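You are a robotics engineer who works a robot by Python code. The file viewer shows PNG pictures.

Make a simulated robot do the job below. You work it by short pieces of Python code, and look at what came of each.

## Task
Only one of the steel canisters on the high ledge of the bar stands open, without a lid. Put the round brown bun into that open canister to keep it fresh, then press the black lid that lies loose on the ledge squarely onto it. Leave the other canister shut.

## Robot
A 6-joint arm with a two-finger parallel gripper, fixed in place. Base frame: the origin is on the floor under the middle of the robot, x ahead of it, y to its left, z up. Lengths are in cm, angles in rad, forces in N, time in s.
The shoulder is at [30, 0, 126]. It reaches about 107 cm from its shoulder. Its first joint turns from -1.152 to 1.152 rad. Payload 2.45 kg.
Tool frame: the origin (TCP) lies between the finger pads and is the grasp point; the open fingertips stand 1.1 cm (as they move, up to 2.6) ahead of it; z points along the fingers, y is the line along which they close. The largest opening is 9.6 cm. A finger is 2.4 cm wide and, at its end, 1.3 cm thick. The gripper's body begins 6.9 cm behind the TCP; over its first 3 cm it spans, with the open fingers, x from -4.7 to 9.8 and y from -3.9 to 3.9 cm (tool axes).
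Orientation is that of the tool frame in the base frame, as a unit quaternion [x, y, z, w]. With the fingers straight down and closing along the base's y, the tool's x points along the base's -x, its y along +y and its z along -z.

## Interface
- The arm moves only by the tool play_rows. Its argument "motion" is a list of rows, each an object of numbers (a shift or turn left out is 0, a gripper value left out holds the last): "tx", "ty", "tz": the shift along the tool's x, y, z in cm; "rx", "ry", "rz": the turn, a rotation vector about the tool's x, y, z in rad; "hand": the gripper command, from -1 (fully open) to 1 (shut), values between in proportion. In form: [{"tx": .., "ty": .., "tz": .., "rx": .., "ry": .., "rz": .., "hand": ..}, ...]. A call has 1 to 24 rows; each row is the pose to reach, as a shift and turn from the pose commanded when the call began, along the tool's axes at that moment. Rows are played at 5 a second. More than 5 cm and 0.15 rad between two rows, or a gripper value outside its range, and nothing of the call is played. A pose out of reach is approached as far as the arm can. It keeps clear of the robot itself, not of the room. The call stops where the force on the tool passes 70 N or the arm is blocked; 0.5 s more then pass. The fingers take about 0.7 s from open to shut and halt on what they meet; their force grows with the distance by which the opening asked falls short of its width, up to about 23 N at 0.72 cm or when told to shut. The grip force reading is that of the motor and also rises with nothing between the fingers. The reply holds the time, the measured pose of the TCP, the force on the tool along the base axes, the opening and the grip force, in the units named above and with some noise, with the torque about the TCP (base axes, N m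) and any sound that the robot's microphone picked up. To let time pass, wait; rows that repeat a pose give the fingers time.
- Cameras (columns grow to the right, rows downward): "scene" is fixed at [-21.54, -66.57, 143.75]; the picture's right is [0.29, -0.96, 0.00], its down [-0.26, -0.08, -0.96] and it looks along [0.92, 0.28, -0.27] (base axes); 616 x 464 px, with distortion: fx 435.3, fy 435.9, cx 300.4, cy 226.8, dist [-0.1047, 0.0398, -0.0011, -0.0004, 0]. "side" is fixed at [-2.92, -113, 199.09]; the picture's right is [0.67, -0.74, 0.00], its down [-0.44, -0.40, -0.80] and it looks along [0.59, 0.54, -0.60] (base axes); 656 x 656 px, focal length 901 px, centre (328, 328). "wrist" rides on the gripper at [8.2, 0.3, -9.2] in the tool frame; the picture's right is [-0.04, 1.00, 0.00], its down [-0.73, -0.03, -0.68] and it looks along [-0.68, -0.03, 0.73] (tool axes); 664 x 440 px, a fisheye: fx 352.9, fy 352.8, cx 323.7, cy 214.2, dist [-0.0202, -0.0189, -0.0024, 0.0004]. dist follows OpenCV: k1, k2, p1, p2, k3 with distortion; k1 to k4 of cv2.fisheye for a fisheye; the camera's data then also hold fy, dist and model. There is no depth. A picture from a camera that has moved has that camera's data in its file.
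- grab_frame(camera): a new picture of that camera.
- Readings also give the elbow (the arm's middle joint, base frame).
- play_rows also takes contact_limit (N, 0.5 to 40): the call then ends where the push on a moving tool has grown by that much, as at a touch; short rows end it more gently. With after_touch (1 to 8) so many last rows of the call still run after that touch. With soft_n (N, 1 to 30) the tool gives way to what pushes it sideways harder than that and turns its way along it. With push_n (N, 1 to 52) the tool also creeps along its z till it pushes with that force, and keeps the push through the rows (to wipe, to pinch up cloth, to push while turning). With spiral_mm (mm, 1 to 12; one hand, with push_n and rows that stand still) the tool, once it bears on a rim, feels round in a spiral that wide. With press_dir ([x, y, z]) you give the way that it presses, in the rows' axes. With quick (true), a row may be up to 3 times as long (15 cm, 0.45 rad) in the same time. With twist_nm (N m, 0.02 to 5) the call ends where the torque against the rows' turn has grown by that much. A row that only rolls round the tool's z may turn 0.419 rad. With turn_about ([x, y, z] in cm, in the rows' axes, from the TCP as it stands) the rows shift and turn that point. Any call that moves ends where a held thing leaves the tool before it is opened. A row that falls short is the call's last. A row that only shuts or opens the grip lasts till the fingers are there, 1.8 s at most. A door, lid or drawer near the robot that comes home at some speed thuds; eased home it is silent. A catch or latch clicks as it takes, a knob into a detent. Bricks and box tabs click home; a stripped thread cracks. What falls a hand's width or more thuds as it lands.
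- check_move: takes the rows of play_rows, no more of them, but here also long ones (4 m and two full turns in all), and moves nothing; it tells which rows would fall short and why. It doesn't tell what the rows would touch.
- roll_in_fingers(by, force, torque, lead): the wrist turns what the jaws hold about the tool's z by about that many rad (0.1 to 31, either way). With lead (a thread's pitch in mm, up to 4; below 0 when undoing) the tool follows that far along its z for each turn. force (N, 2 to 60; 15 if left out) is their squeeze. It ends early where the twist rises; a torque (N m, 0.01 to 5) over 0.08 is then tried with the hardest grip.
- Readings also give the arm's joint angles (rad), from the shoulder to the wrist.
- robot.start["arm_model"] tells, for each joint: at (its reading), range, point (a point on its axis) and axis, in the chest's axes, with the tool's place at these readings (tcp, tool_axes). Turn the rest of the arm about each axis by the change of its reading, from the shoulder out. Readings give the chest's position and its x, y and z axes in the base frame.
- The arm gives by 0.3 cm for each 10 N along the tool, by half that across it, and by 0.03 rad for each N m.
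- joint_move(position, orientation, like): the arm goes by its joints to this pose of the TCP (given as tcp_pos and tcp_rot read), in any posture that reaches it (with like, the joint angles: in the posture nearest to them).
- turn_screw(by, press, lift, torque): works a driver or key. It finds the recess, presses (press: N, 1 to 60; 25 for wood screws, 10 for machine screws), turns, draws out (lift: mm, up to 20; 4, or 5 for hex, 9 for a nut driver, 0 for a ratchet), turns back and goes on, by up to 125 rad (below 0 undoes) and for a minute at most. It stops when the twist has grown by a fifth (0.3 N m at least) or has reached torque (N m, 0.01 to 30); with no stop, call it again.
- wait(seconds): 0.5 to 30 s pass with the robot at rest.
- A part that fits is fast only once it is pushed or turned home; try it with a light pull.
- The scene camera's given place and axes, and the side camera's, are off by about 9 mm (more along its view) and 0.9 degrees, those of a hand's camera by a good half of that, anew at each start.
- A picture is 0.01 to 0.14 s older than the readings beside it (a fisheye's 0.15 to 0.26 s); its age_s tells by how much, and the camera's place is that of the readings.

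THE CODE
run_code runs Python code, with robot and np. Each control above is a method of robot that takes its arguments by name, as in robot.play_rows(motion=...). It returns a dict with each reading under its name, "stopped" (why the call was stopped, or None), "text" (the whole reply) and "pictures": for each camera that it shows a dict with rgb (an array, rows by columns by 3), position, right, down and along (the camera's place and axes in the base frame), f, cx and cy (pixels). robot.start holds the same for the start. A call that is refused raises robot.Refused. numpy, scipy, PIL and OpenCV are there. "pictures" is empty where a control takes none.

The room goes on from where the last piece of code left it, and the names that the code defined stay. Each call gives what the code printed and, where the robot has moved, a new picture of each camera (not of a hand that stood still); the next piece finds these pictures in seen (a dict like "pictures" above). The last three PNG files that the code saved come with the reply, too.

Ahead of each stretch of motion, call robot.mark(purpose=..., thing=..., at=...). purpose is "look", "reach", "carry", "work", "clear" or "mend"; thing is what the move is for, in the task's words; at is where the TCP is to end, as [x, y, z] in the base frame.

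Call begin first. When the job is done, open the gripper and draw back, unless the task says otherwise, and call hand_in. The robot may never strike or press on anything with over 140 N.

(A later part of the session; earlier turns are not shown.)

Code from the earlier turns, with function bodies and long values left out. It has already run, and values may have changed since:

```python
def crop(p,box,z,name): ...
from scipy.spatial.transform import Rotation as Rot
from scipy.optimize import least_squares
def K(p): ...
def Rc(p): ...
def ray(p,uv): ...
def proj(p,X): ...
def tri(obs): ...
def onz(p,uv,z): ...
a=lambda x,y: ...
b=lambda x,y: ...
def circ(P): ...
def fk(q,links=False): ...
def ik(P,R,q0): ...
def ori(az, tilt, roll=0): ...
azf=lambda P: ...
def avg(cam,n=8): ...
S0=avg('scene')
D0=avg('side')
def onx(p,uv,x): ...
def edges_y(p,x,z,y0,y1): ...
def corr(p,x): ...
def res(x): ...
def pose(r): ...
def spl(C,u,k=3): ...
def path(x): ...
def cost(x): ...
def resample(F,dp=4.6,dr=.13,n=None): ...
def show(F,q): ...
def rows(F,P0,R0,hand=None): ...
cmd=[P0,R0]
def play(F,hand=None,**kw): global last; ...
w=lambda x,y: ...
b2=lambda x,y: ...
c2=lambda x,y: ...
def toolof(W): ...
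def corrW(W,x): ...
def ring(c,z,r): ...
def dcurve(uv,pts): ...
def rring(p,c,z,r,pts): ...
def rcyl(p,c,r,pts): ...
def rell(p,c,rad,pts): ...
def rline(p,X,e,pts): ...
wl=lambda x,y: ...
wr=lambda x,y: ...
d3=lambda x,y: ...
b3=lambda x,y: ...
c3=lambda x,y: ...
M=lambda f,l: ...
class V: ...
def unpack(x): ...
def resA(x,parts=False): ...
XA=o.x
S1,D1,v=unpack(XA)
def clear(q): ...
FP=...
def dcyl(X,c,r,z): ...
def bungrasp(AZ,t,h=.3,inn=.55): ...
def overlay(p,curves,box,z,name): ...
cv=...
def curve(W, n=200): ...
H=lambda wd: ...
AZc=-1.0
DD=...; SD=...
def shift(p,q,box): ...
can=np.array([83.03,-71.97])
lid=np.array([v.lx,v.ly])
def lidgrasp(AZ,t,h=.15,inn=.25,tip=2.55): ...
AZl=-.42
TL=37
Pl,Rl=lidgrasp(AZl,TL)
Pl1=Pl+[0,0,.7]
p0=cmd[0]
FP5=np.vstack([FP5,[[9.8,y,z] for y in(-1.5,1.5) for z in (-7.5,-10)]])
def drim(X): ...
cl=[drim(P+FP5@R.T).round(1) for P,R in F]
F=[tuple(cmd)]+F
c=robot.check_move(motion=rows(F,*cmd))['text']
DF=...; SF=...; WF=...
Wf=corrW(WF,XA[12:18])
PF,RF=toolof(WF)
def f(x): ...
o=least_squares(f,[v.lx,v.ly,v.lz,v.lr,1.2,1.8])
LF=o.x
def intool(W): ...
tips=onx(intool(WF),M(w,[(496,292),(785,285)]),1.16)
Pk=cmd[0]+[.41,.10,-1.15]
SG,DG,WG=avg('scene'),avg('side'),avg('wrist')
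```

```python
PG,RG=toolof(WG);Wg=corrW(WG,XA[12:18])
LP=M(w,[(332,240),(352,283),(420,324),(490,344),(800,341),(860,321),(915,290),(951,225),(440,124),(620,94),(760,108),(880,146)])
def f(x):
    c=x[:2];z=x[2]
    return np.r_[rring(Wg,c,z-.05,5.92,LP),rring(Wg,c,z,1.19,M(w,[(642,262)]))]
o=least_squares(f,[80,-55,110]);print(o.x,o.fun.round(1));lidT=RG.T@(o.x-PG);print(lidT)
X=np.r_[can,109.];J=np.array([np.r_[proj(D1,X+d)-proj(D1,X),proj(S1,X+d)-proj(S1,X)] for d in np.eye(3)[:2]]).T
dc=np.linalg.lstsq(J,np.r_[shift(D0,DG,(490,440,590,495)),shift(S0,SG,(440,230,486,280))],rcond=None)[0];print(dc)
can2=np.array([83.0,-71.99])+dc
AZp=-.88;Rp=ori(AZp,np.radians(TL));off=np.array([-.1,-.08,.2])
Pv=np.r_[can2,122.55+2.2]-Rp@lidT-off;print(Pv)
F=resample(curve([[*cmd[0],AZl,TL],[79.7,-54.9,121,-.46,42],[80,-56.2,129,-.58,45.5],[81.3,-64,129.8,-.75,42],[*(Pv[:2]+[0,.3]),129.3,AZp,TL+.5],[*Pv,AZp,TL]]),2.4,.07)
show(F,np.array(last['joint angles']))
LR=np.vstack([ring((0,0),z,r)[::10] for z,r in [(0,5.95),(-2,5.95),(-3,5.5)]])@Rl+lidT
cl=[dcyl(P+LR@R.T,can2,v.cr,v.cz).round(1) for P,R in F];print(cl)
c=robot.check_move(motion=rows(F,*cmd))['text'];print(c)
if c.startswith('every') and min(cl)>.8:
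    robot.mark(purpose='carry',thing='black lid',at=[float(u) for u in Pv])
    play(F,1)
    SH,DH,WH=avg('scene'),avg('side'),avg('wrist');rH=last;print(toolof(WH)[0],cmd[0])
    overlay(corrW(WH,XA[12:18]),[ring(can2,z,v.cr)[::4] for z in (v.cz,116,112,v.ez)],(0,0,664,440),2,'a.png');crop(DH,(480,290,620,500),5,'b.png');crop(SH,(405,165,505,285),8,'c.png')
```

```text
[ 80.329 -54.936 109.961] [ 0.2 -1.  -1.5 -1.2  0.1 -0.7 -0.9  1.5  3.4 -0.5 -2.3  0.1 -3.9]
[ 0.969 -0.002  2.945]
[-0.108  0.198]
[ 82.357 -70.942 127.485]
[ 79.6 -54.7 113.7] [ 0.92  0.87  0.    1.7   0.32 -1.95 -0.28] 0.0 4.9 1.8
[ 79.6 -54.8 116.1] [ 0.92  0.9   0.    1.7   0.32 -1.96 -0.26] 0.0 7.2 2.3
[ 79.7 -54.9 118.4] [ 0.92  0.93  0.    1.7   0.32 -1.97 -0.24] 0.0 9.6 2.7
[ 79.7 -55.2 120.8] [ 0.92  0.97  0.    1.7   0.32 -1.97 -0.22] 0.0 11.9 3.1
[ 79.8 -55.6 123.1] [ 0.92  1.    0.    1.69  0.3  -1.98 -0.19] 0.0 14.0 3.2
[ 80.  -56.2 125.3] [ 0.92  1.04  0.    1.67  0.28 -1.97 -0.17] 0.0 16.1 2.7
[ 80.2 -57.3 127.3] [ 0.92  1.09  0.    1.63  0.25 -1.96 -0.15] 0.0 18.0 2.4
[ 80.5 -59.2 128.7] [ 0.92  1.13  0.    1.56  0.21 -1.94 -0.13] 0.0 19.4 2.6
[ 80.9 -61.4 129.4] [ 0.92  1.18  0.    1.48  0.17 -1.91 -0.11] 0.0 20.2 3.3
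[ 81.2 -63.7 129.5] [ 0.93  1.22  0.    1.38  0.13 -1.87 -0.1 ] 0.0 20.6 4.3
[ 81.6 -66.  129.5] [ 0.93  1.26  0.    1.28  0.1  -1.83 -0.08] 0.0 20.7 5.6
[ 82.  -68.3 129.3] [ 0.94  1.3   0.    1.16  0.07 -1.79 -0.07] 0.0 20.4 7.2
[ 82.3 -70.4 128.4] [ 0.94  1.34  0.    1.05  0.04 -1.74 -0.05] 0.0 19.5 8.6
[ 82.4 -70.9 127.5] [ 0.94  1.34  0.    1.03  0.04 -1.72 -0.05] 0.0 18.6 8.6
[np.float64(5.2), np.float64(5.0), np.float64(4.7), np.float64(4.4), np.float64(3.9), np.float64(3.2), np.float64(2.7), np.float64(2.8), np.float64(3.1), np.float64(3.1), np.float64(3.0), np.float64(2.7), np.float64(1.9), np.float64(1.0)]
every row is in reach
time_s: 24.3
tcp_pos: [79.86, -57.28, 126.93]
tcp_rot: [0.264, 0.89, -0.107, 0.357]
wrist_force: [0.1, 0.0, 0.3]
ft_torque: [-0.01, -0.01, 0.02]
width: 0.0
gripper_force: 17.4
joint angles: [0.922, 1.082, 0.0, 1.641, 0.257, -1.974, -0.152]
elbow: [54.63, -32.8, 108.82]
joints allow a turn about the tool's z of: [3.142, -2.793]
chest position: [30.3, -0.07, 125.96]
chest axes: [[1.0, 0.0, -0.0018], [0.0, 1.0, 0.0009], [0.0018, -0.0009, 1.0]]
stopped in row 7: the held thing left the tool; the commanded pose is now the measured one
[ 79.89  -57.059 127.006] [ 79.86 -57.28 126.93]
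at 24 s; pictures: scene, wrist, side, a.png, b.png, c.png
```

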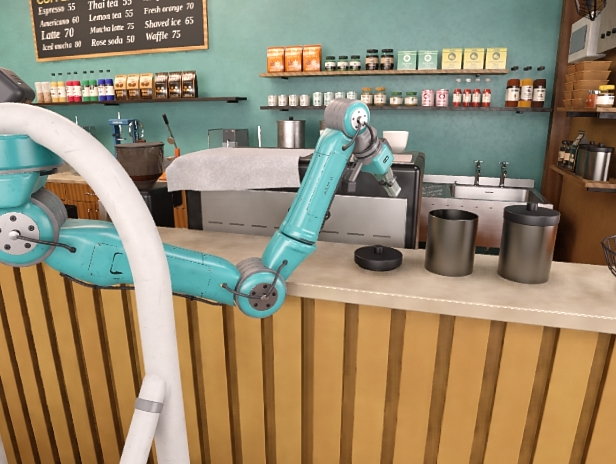

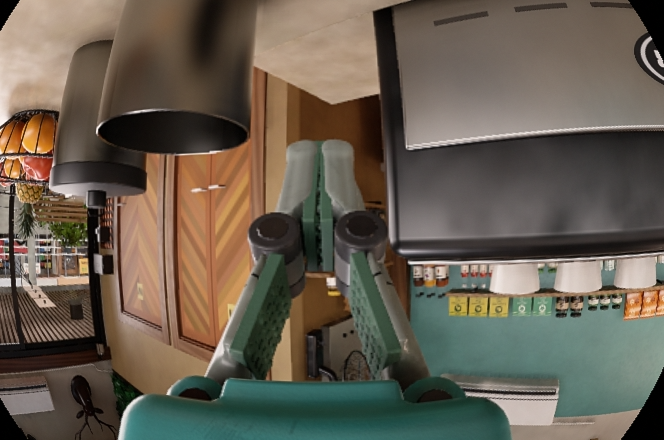

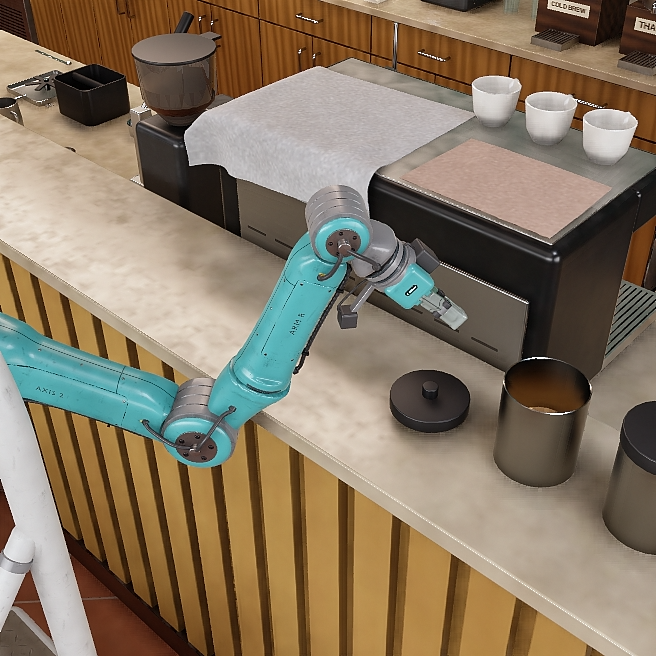

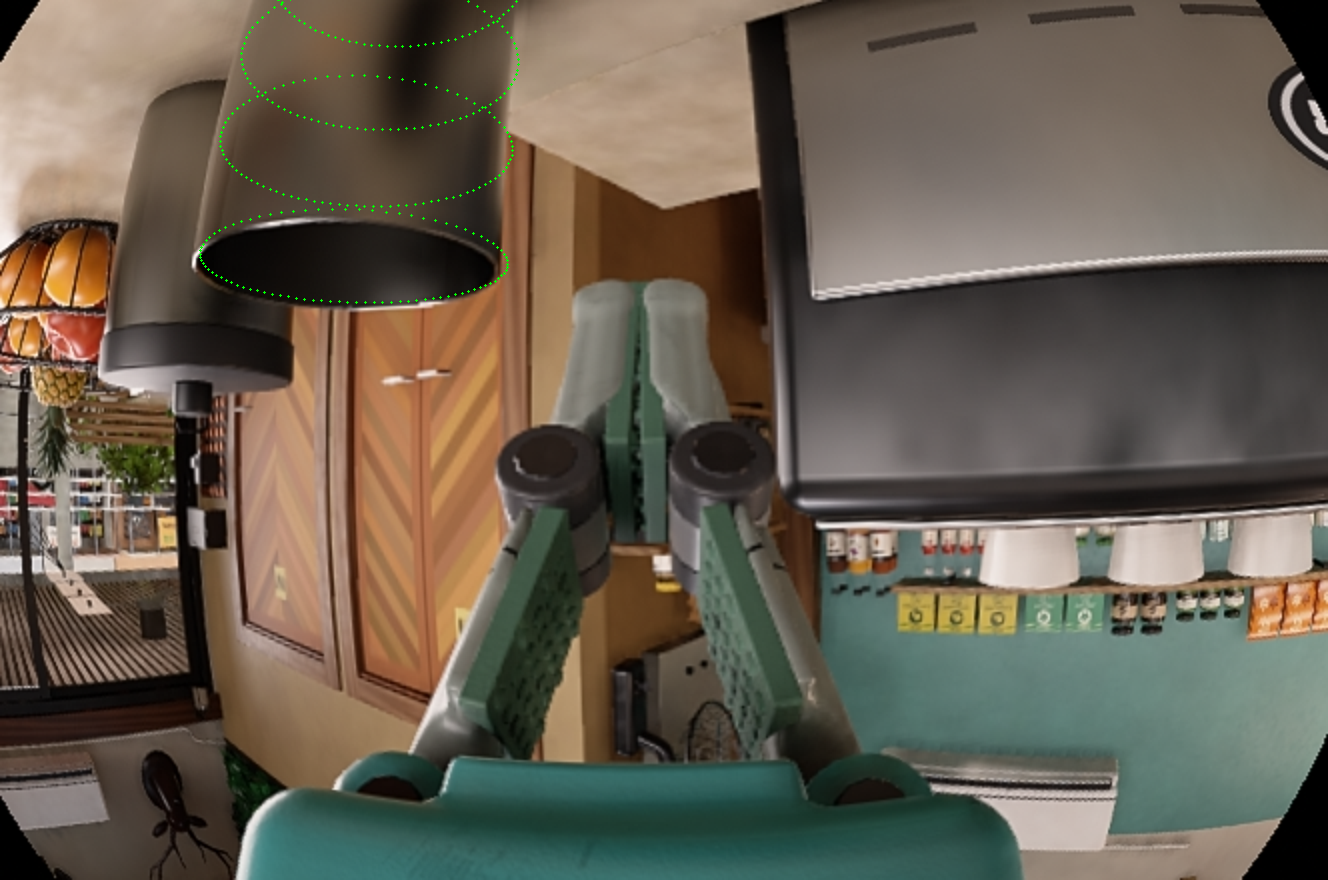

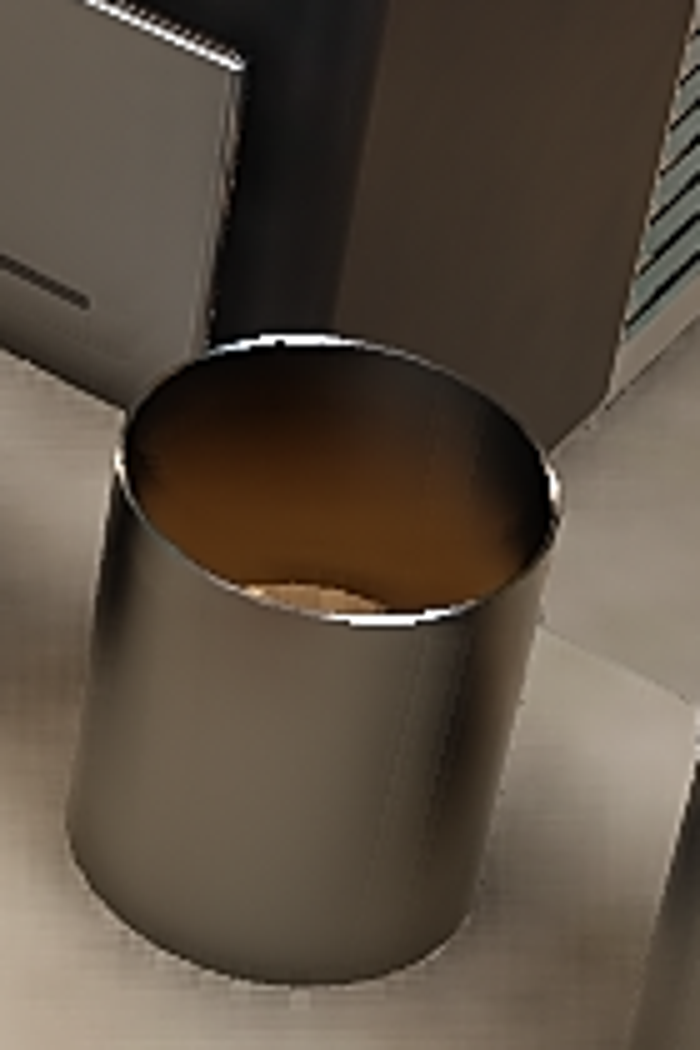

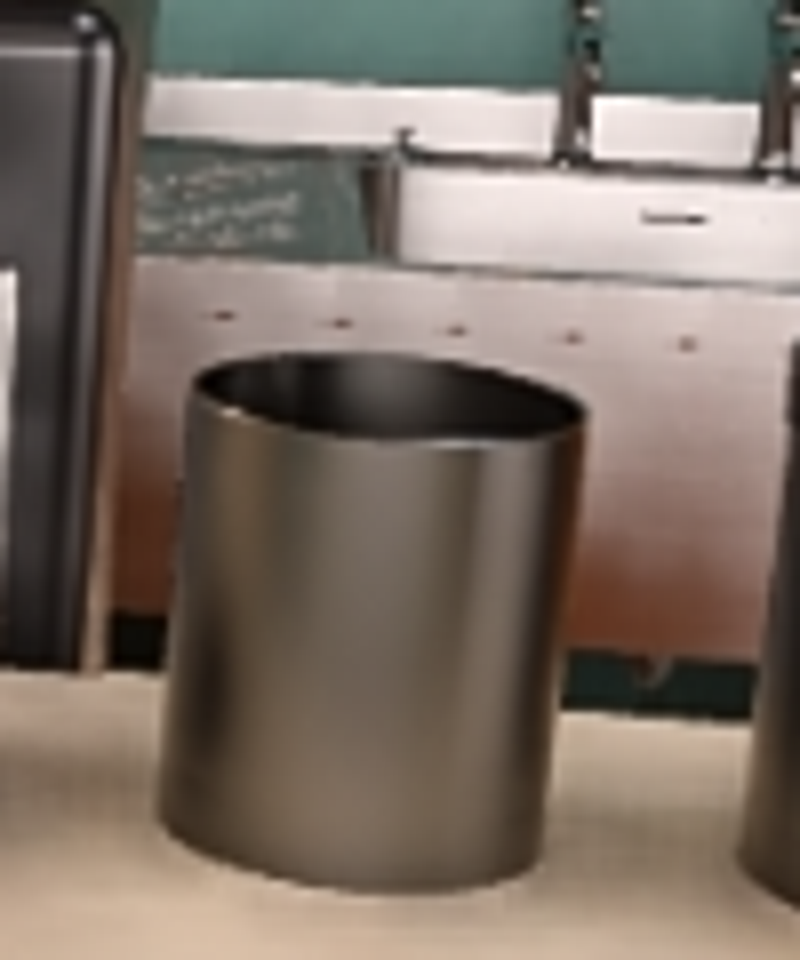

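```python
print('F-G front',shift(DF,DG,(385,415,475,440)),'right',shift(DF,DG,(452,380,478,435)),'scene',shift(SF,SG,(350,259,410,278)))
print('D-F front',shift(DD,DF,(385,415,475,440)),'scene',shift(SD,SF,(350,259,410,278)))
sd_,ss_=shift(DD,DH,(380,362,480,442)),shift(SD,SH,(348,240,410,280));print(sd_,ss_)
X=np.r_[lid,109.];J=np.array([np.r_[proj(D1,X+d)-proj(D1,X),proj(S1,X+d)-proj(S1,X)] for d in np.eye(3)]).T
dl=np.linalg.lstsq(J[:,:2],np.r_[sd_,ss_],rcond=None)[0];print(dl,np.linalg.lstsq(J,np.r_[sd_,ss_],rcond=None)[0])
def bright(p,g=.5):
    q=dict(p);q['rgb']=(255*(p['rgb']/255.)**g).astype(np.uint8);return q
crop(bright(WG),(230,110,410,280),6,'a.png');crop(bright(SG),(355,230,405,275),18,'b.png');crop(bright(WH),(250,125,390,290),6,'c.png')
print(onx(intool(WG),M(w,[(578,281),(703,277)]),1.16))
```

```text
F-G front [ 0.42 -0.53] right [ 0.187 -0.353] scene [-0.201 -0.246]
D-F front [-0.317 -0.118] scene [-0.09   0.004]
[ 1.169 -3.396] [-0.82  -1.012]
[0.709 0.32 ] [0.694 0.313 0.015]
[[ 1.16  -1.19   2.625]
 [ 1.16   1.191  2.657]]
at 24 s; pictures: a.png, b.png, c.png
```

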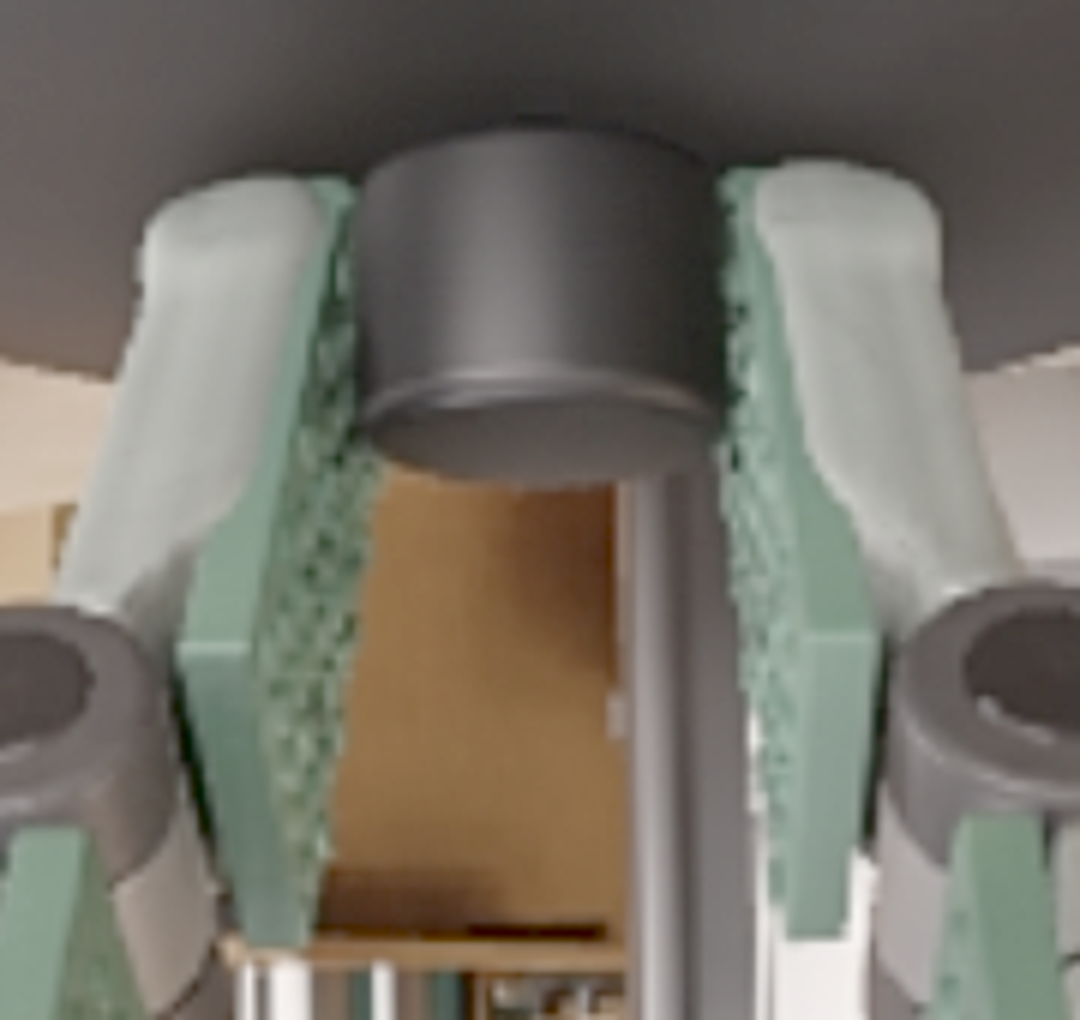

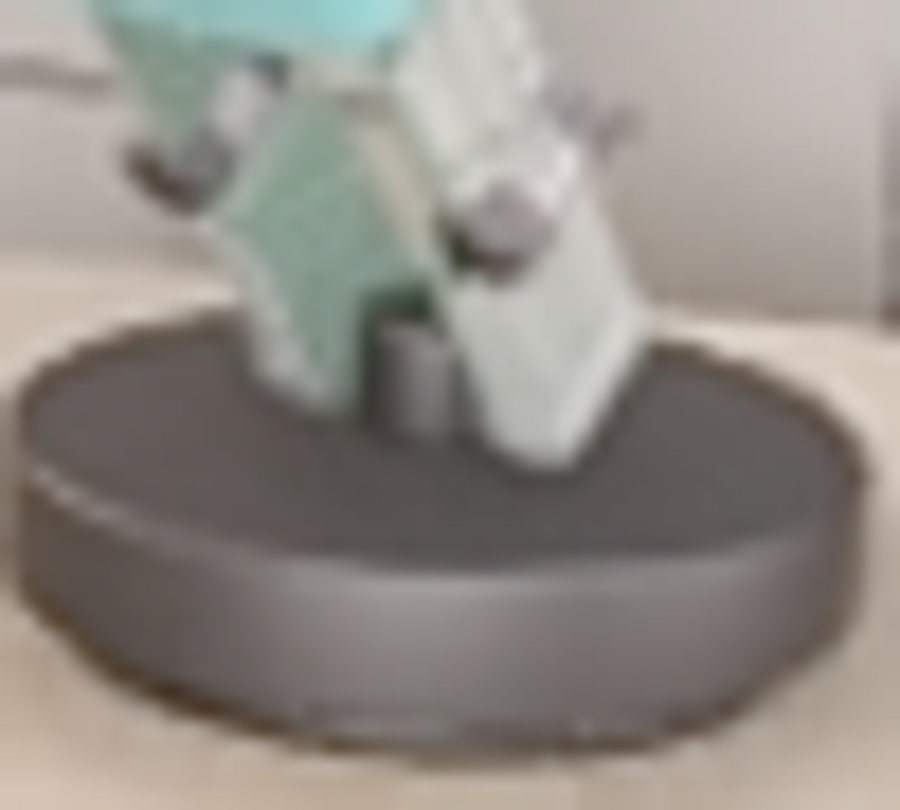

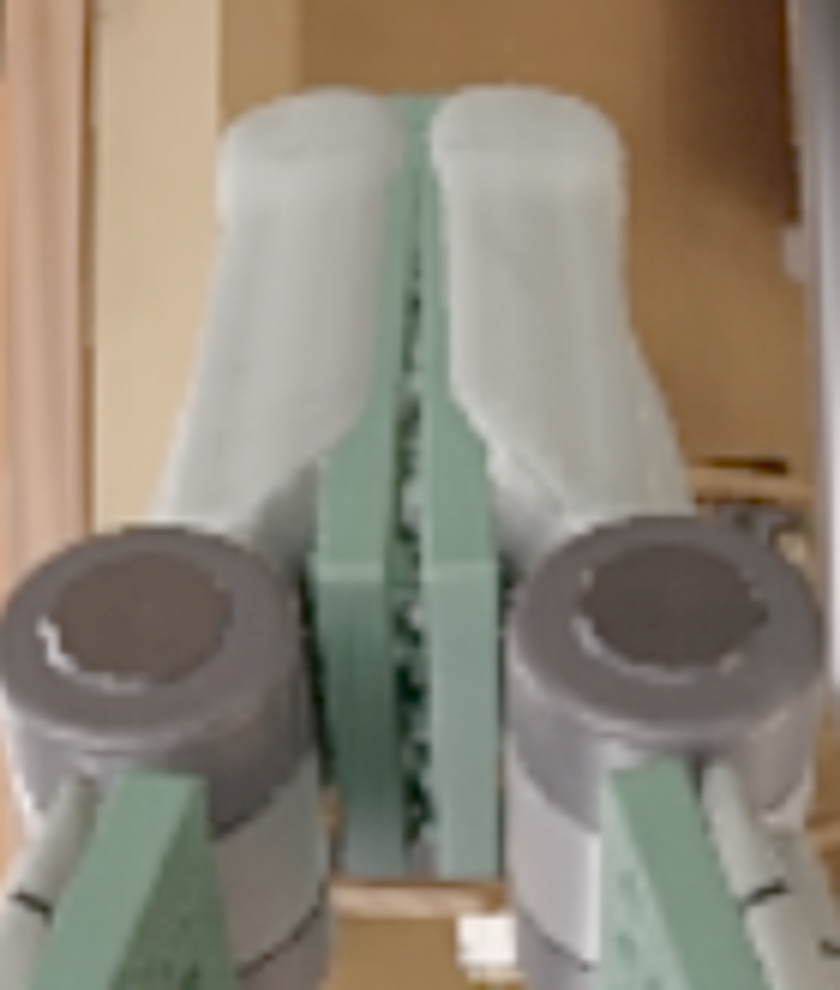

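```python
TL=40;Rl=ori(AZl,np.radians(TL));ol=np.array([np.cos(AZl),np.sin(AZl),0])
Pk2=Pk+[.58,.27,.04]+.25*ol;Pk3=Pk2+[0,0,.4]
z=cmd[1][:,2];az0=np.arctan2(z[1],z[0]);t0=np.degrees(np.arccos(-z[2]));print(az0,t0)
F=resample(curve([[*cmd[0],az0,t0],[*(Pk3+[0,0,6]),AZl,41.5],[*Pk3,AZl,TL]]),2.6,.07);show(F,np.array(last['joint angles']))
robot.mark(purpose='mend',thing='black lid',at=[float(u) for u in Pk3])
play(F,H(5))
WI=avg('wrist');PI,RI=toolof(WI);print(PI,cmd[0]);DI=avg('side')
overlay(bright(corrW(WI,XA[12:18]),.6),[ring((80.85,-54.68),109.85,5.92)[::6]],(130,0,530,260),3,'a.png');crop(DI,(370,340,490,450),8,'b.png')
```

```text
-0.579561259145991 43.74729099500718
[ 79.9 -56.9 125.7] [ 0.92  1.06  0.    1.65  0.27 -1.97 -0.16] 0.0 16.5 2.6
[ 80.1 -56.1 123.4] [ 0.92  1.02  0.    1.67  0.29 -1.96 -0.19] 0.0 14.3 3.1
[ 80.2 -55.5 121.1] [ 0.92  0.98  0.    1.69  0.31 -1.96 -0.21] 0.0 12.1 3.1
[ 80.3 -55.  118.7] [ 0.92  0.93  0.    1.7   0.33 -1.95 -0.24] 0.0 9.9 2.6
[ 80.4 -54.7 116.4] [ 0.92  0.9   0.    1.71  0.33 -1.93 -0.26] 0.0 7.5 2.1
[ 80.4 -54.5 114. ] [ 0.92  0.86  0.    1.71  0.33 -1.91 -0.28] 0.0 5.1 1.7
[ 80.4 -54.4 112.9] [ 0.92  0.84  0.    1.71  0.33 -1.9  -0.28] 0.0 4.1 1.7
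time_s: 26.2
tcp_pos: [80.43, -54.24, 112.79]
tcp_rot: [0.197, 0.92, -0.072, 0.332]
wrist_force: [-0.7, 0.5, 0.0]
ft_torque: [0.0, 0.0, 0.02]
width: 4.99
gripper_force: 0.1
joint angles: [0.913, 0.841, 0.0, 1.723, 0.326, -1.909, -0.278]
elbow: [51.75, -28.35, 99.46]
joints allow a turn about the tool's z of: [3.142, -2.618]
chest position: [30.3, -0.06, 125.96]
chest axes: [[1.0, 0.0, -0.0018], [0.0, 1.0, 0.0008], [0.0018, -0.0008, 1.0]]
[ 80.37  -54.171 113.054] [ 80.395 -54.44  112.901]
at 26 s; pictures: scene, wrist, side, a.png, b.png
```

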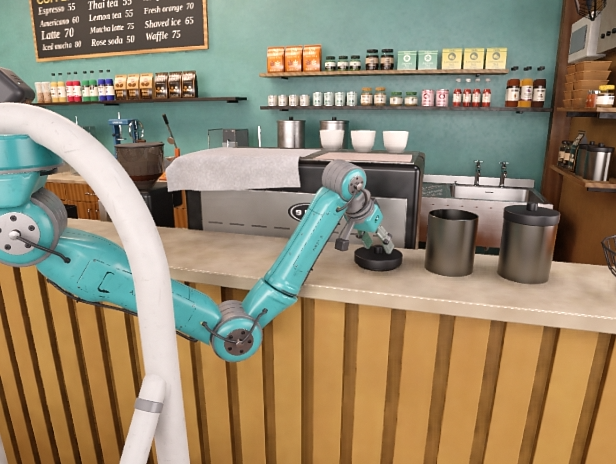

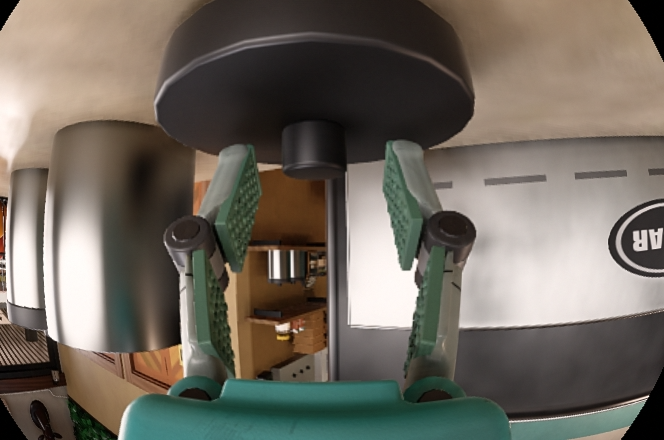

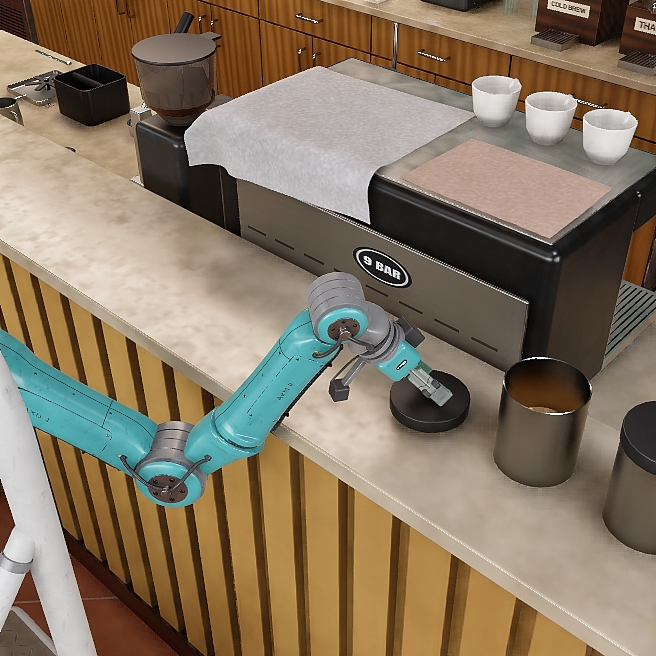

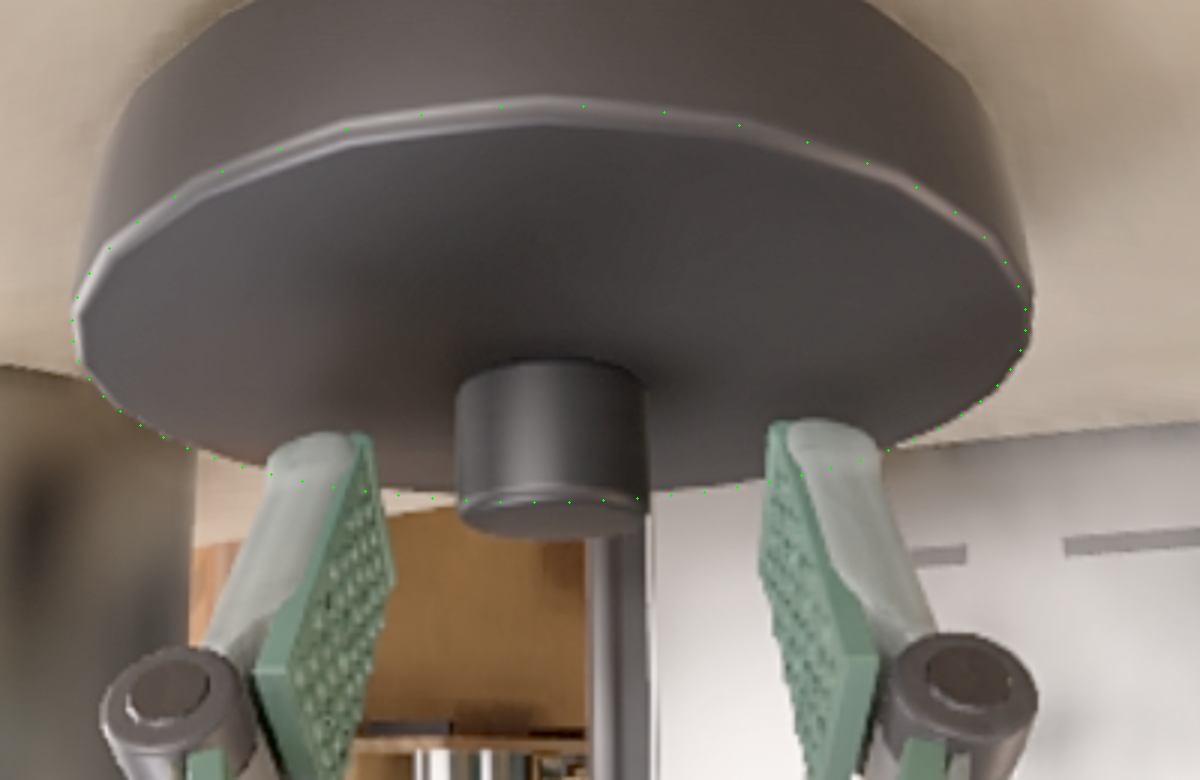

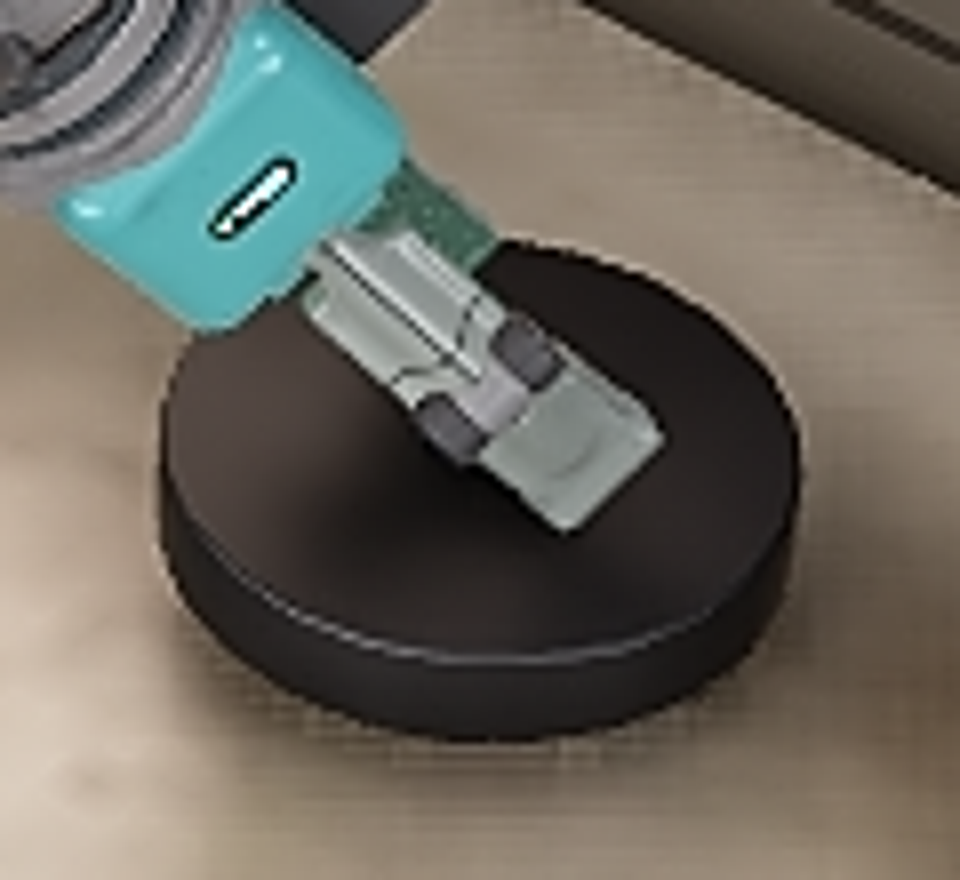

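```python
wi=lambda x,y:(130+x/3-.5,y/3-.5);wg=lambda x,y:(230+x/6-.5,110+y/6-.5)
def fitlid(W,t,rimp,kb,ks,kt,free=False):
    # in a level frame at the TCP: x outward, y along the closing line, z up
    T=intool(W);R=ori(0,np.radians(t));C=dict(T);C['position']=R@T['position']
    for k in ['right','down','along']: C[k]=R@T[k]
    def f(x):
        Ri=Rot.from_rotvec([x[3],x[4],0]).as_matrix().T;c=dict(C);c['position']=Ri@(C['position']-x[:3])
        for k in ['right','down','along']: c[k]=Ri@C[k]
        return np.r_[rring(c,(0,0),-.05,x[5],rimp),rring(c,(0,0),0,x[6],kb),rcyl(c,(0,0),x[6],ks),rring(c,(0,0),x[7],x[6]-.07,kt),x[3:5]/(.2 if free else .003),(x[5]-5.9)/.04,(x[6]-1.19)/.02]
    o=least_squares(f,[1,0,-3,0,0,5.9,1.19,1.8]);print(o.x,o.fun.round(1));return o.x
for fr in (False,True):
    fitlid(WG,37,LP,M(wg,[(550,125)]),M(wg,[(354,300),(726,300)]),M(wg,[(545,487),(545,393)]),fr)
    xi=fitlid(WI,40,M(wi,[(74,325),(95,385),(170,437),(250,467),(420,490),(700,487),(920,438),(990,392),(1033,320),(200,185),(345,132),(545,108),(750,131),(900,178)]),M(wi,[(555,357)]),M(wi,[(455,450),(649,450)]),M(wi,[(555,537),(555,493)]),fr)
for t in (37,40): print(ori(0,np.radians(t))@[1.16,0,2.62])
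```

```text
[ 0.95  -0.014 -2.923  0.003  0.002  5.91   1.176  1.802] [-0.4 -0.9 -1.  -0.7  0.1 -0.7 -1.1  1.4  2.9 -0.5 -2.   0.5 -3.7  0.3 -0.2  0.2  0.2  1.   0.6  0.2 -0.7]
[ 0.597 -0.224 -3.138  0.001  0.003  5.903  1.186  1.714] [ 0.1  0.1 -0.5  0.  -1.6 -1.1  0.2 -0.9  1.1  0.2  0.4  0.2 -0.9  0.1 -2.5  0.4  0.2  0.1  0.   0.3  1.1  0.1 -0.2]
[ 0.913 -0.017 -2.916  0.009  0.006  5.91   1.175  1.802] [-0.9 -0.5 -0.2  0.1  0.2 -1.  -1.7  1.1  2.5 -0.3 -1.5  0.8 -3.8  0.   0.   0.3  0.3  0.   0.   0.3 -0.7]
[ 0.558 -0.222 -3.132  0.002  0.009  5.903  1.185  1.714] [-0.5 -0.1 -0.2  0.5 -1.  -0.5  0.3 -1.1  0.5  0.1  0.6  0.6 -0.6  0.2 -2.6  0.4  0.1  0.2  0.2  0.   0.   0.1 -0.3]
[ 0.65   0.    -2.791]
[ 0.795  0.    -2.753]
at 26 s; pictures: none, as the robot has not moved
```

```python
Pk4=cmd[0]-.08*ol-.2*Rl[:,1]+[0,0,-.27]
robot.mark(purpose='mend',thing='black lid',at=[float(u) for u in Pk4])
play([(Pk4,Rl)]*3,[H(5),1,1])
WJ=avg('wrist');SJ=avg('scene');DJ=avg('side');rJ=last
if 2.0<last['width']<2.6:
    robot.mark(purpose='carry',thing='black lid',at=[float(u) for u in Pk4+[0,0,1.6]])
    play([(Pk4+[0,0,h],Rl) for h in (.3,.75,1.25,1.6)],1)
    WK=avg('wrist');SK=avg('scene');rK=last
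    crop(bright(WJ,.6),(130,0,530,260),3,'a.png');crop(bright(WK,.6),(130,0,530,260),3,'b.png');crop(SK,(335,205,425,285),10,'c.png')
```

```text
time_s: 28.0
tcp_pos: [80.42, -54.43, 112.81]
tcp_rot: [0.197, 0.919, -0.072, 0.333]
wrist_force: [-0.9, 1.6, 2.7]
mean force: [-0.17, 0.39, 2.05]
ft_torque: [0.1, -0.08, 0.04]
width: 2.38
gripper_force: 22.7
joint angles: [0.916, 0.84, 0.0, 1.716, 0.33, -1.904, -0.281]
elbow: [51.85, -28.54, 99.3]
joints allow a turn about the tool's z of: [3.142, -2.618]
chest position: [30.29, -0.05, 125.96]
chest axes: [[1.0, 0.0, -0.0018], [0.0, 1.0, 0.0007], [0.0018, -0.0007, 1.0]]
time_s: 29.1
tcp_pos: [80.42, -54.43, 114.29]
tcp_rot: [0.197, 0.919, -0.071, 0.333]
wrist_force: [-0.2, 0.5, 0.4]
ft_torque: [-0.01, 0.0, -0.03]
width: 2.38
gripper_force: 23.0
joint angles: [0.916, 0.867, 0.0, 1.709, 0.33, -1.925, -0.274]
elbow: [52.34, -29.2, 100.39]
joints allow a turn about the tool's z of: [3.142, -2.618]
chest position: [30.3, -0.06, 125.96]
chest axes: [[1.0, 0.0, -0.0018], [0.0, 1.0, 0.0008], [0.0018, -0.0008, 1.0]]
at 29 s; pictures: scene, wrist, side, a.png, b.png, c.png
```

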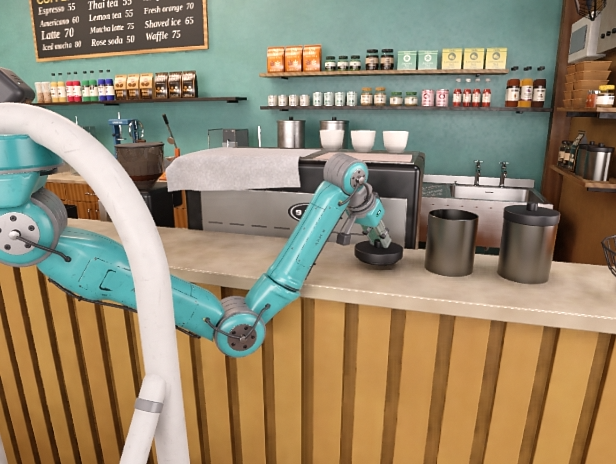

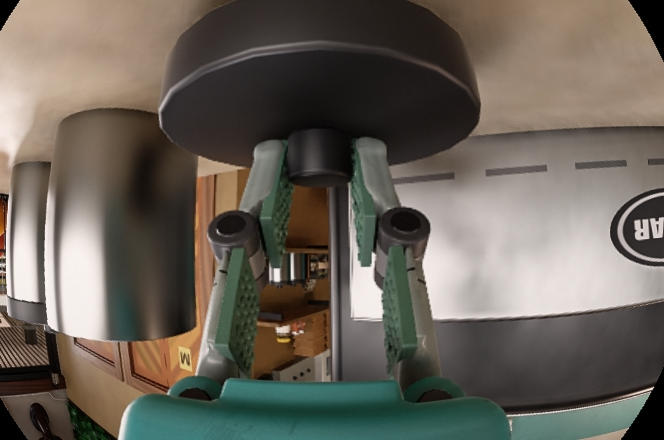

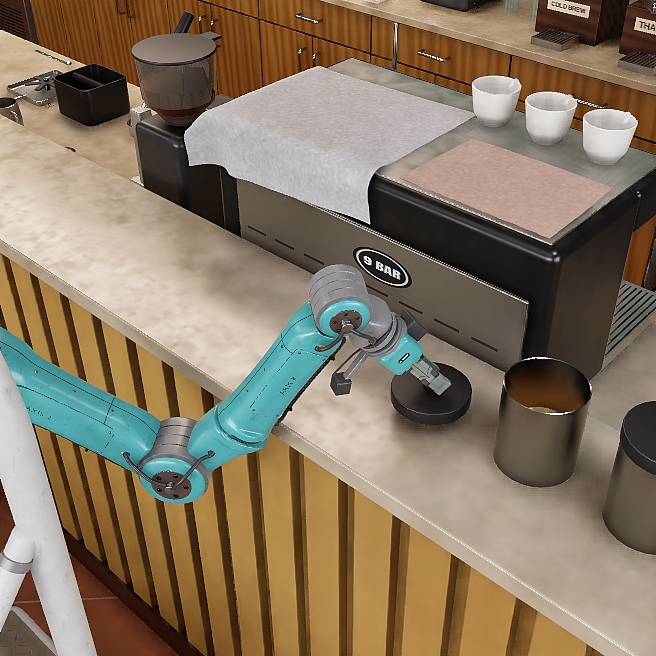

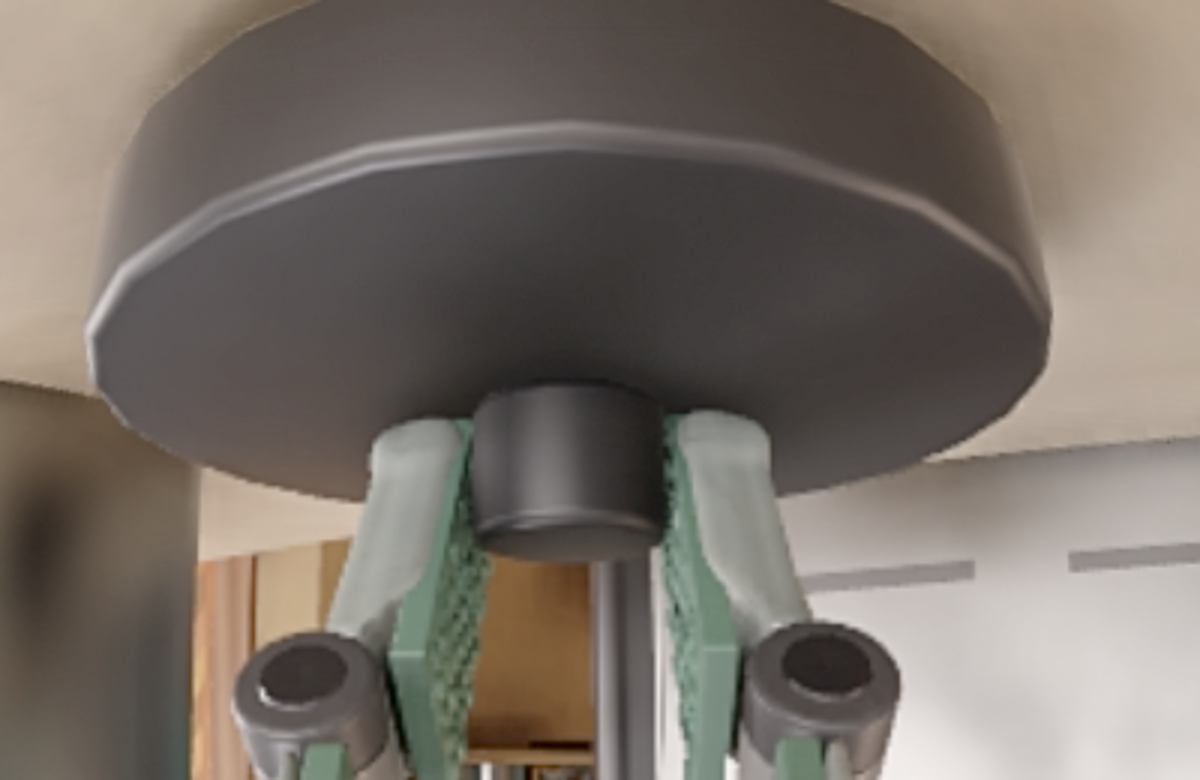

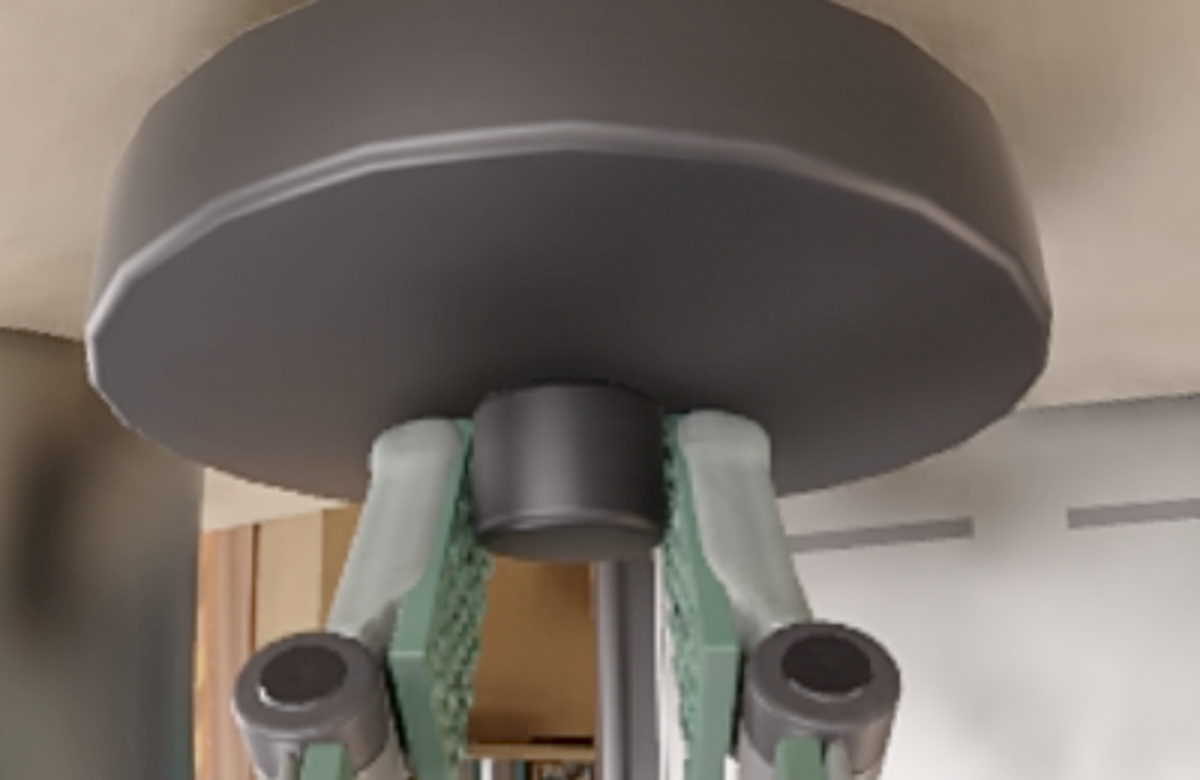

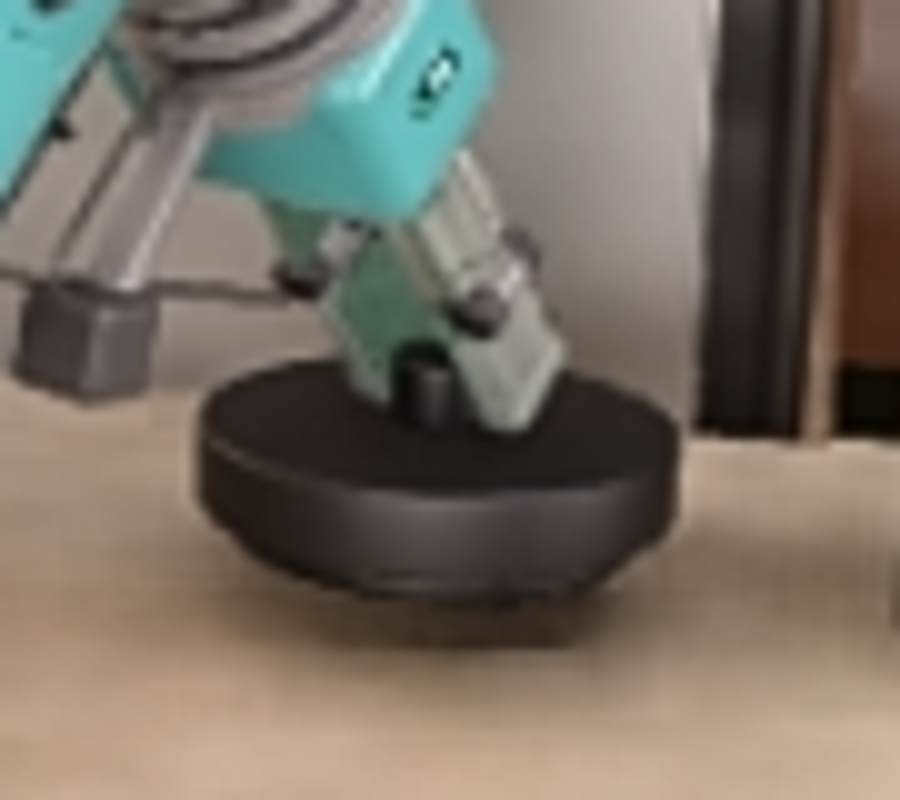

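```python
print('slip px',shift(WJ,WK,(220,20,420,190)))
KP=M(wi,[(87,345),(110,405),(190,461),(260,482),(350,499),(800,495),(930,463),(1010,410),(1052,325),(215,210),(365,158),(570,133),(775,156),(920,203)])
xk=fitlid(WK,40,KP,M(wi,[(572,381)]),M(wi,[(472,470),(668,470)]),M(wi,[(572,562),(572,518)]))
lidT=ori(0,np.radians(40)).T@xk[:3]
AZp=-.88;Rp=ori(AZp,np.radians(TL));off=np.array([-.08,-.08,.22])
Pv=np.r_[can2,122.55+2.0]-Rp@lidT-off;print(Pv)
F=resample(curve([[*cmd[0],AZl,TL],[80.7,-54.8,121,-.46,TL],[82.3,-56.6,128.6,-.58,TL+1.5],[82.3,-64,129.2,-.75,TL],[*(Pv[:2]+[0,.3]),128.8,AZp,TL],[*Pv,AZp,TL]]),1.6,.05)
show(F,np.array(last['joint angles']))
LR=np.vstack([ring((0,0),z,r)[::10] for z,r in [(0,5.95),(-2,5.95),(-3,5.5)]])@Rl+lidT
cl=[float(dcyl(P+LR@R.T,can2,v.cr,v.cz).round(1)) for P,R in F];print(cl)
c=robot.check_move(motion=rows(F,*cmd))['text'];print(c)
if c.startswith('every') and min(cl)>.6:
    robot.mark(purpose='carry',thing='black lid',at=[float(u) for u in Pv])
    play(F,1)
    SL,DL,WL=avg('scene'),avg('side'),avg('wrist');rL=last;print(toolof(WL)[0],cmd[0])
    overlay(corrW(WL,XA[12:18]),[ring(can2,z,v.cr)[::4] for z in (v.cz,116,112,v.ez)],(0,0,664,440),2,'a.png');crop(DL,(480,290,620,500),5,'b.png');crop(SL,(405,165,505,285),8,'c.png')
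```

```text
slip px [ 0.091 -0.082]
[ 0.572 -0.001 -2.832  0.002 -0.     5.901  1.187  1.73 ] [-0.1 -0.6  0.2 -0.6 -1.1 -0.1  1.  -1.5  0.6  0.2  0.3  0.8 -0.2 -0.2 -3.   0.5  0.2  0.6  0.5  0.6 -0.1  0.  -0.1]
[ 82.608 -71.271 127.162]
[ 80.3 -54.6 115.1] [ 0.92  0.88  0.    1.7   0.33 -1.93 -0.27] 0.0 6.2 1.8
[ 80.4 -54.7 116.7] [ 0.91  0.91  0.    1.69  0.32 -1.94 -0.26] 0.0 7.8 2.1
[ 80.6 -54.8 118.2] [ 0.91  0.94  0.    1.68  0.32 -1.96 -0.24] 0.0 9.4 2.3
[ 80.8 -55.  119.8] [ 0.91  0.97  0.    1.67  0.31 -1.97 -0.23] 0.0 10.9 2.5
[ 81.  -55.2 121.3] [ 0.9   1.    0.    1.66  0.29 -1.98 -0.21] 0.0 12.5 2.7
[ 81.2 -55.6 122.8] [ 0.9   1.03  0.    1.64  0.28 -1.98 -0.2 ] 0.0 14.0 2.3
[ 81.4 -56.  124.3] [ 0.9   1.06  0.    1.61  0.26 -1.99 -0.18] 0.0 15.5 1.8
[ 81.7 -56.7 125.7] [ 0.89  1.09  0.    1.58  0.24 -1.98 -0.17] 0.0 16.9 1.6
[ 81.9 -57.6 127. ] [ 0.89  1.12  0.    1.55  0.22 -1.97 -0.15] 0.0 18.2 1.8
[ 82.1 -58.8 128. ] [ 0.9   1.15  0.    1.5   0.19 -1.95 -0.14] 0.0 19.1 2.2
[ 82.2 -60.2 128.6] [ 0.9   1.18  0.    1.45  0.17 -1.93 -0.12] 0.0 19.7 2.8
[ 82.3 -61.8 128.9] [ 0.91  1.2   0.    1.4   0.14 -1.91 -0.11] 0.0 20.0 3.5
[ 82.3 -63.3 129. ] [ 0.91  1.23  0.    1.35  0.12 -1.88 -0.1 ] 0.0 20.1 4.2
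[ 82.4 -64.9 129. ] [ 0.92  1.25  0.    1.3   0.1  -1.84 -0.09] 0.0 20.1 4.9
[ 82.4 -66.5 129. ] [ 0.93  1.27  0.    1.24  0.09 -1.81 -0.08] 0.0 20.1 5.7
[ 82.5 -68.  128.8] [ 0.93  1.29  0.    1.18  0.07 -1.77 -0.07] 0.0 20.0 6.5
[ 82.5 -69.6 128.5] [ 0.94  1.31  0.    1.12  0.06 -1.73 -0.06] 0.0 19.7 7.2
[ 82.6 -71.  127.8] [ 0.94  1.32  0.    1.08  0.04 -1.69 -0.05] 0.0 18.9 7.7
[ 82.6 -71.3 127.2] [ 0.95  1.31  0.    1.07  0.04 -1.68 -0.05] 0.0 18.3 7.5
[5.4, 5.3, 5.1, 4.9, 4.6, 4.3, 3.8, 3.1, 2.7, 2.2, 2.3, 2.5, 2.6, 2.6, 2.6, 2.4, 2.1, 1.4, 0.8]
every row is in reach
time_s: 33.3
tcp_pos: [82.8, -71.02, 127.15]
tcp_rot: [0.399, 0.85, -0.147, 0.311]
wrist_force: [-0.3, -1.1, -1.5]
ft_torque: [-0.04, 0.01, 0.0]
width: 2.38
gripper_force: 22.8
joint angles: [0.942, 1.304, 0.0, 1.087, 0.042, -1.688, -0.045]
elbow: [55.83, -35.42, 118.18]
joints allow a turn about the tool's z of: [2.967, -2.967]
chest position: [30.31, -0.09, 125.96]
chest axes: [[1.0, 0.0, -0.0019], [0.0, 1.0, 0.0011], [0.0019, -0.0011, 1.0]]
[ 82.774 -71.112 127.235] [ 82.608 -71.271 127.162]
at 33 s; pictures: scene, wrist, side, a.png, b.png, c.png
```

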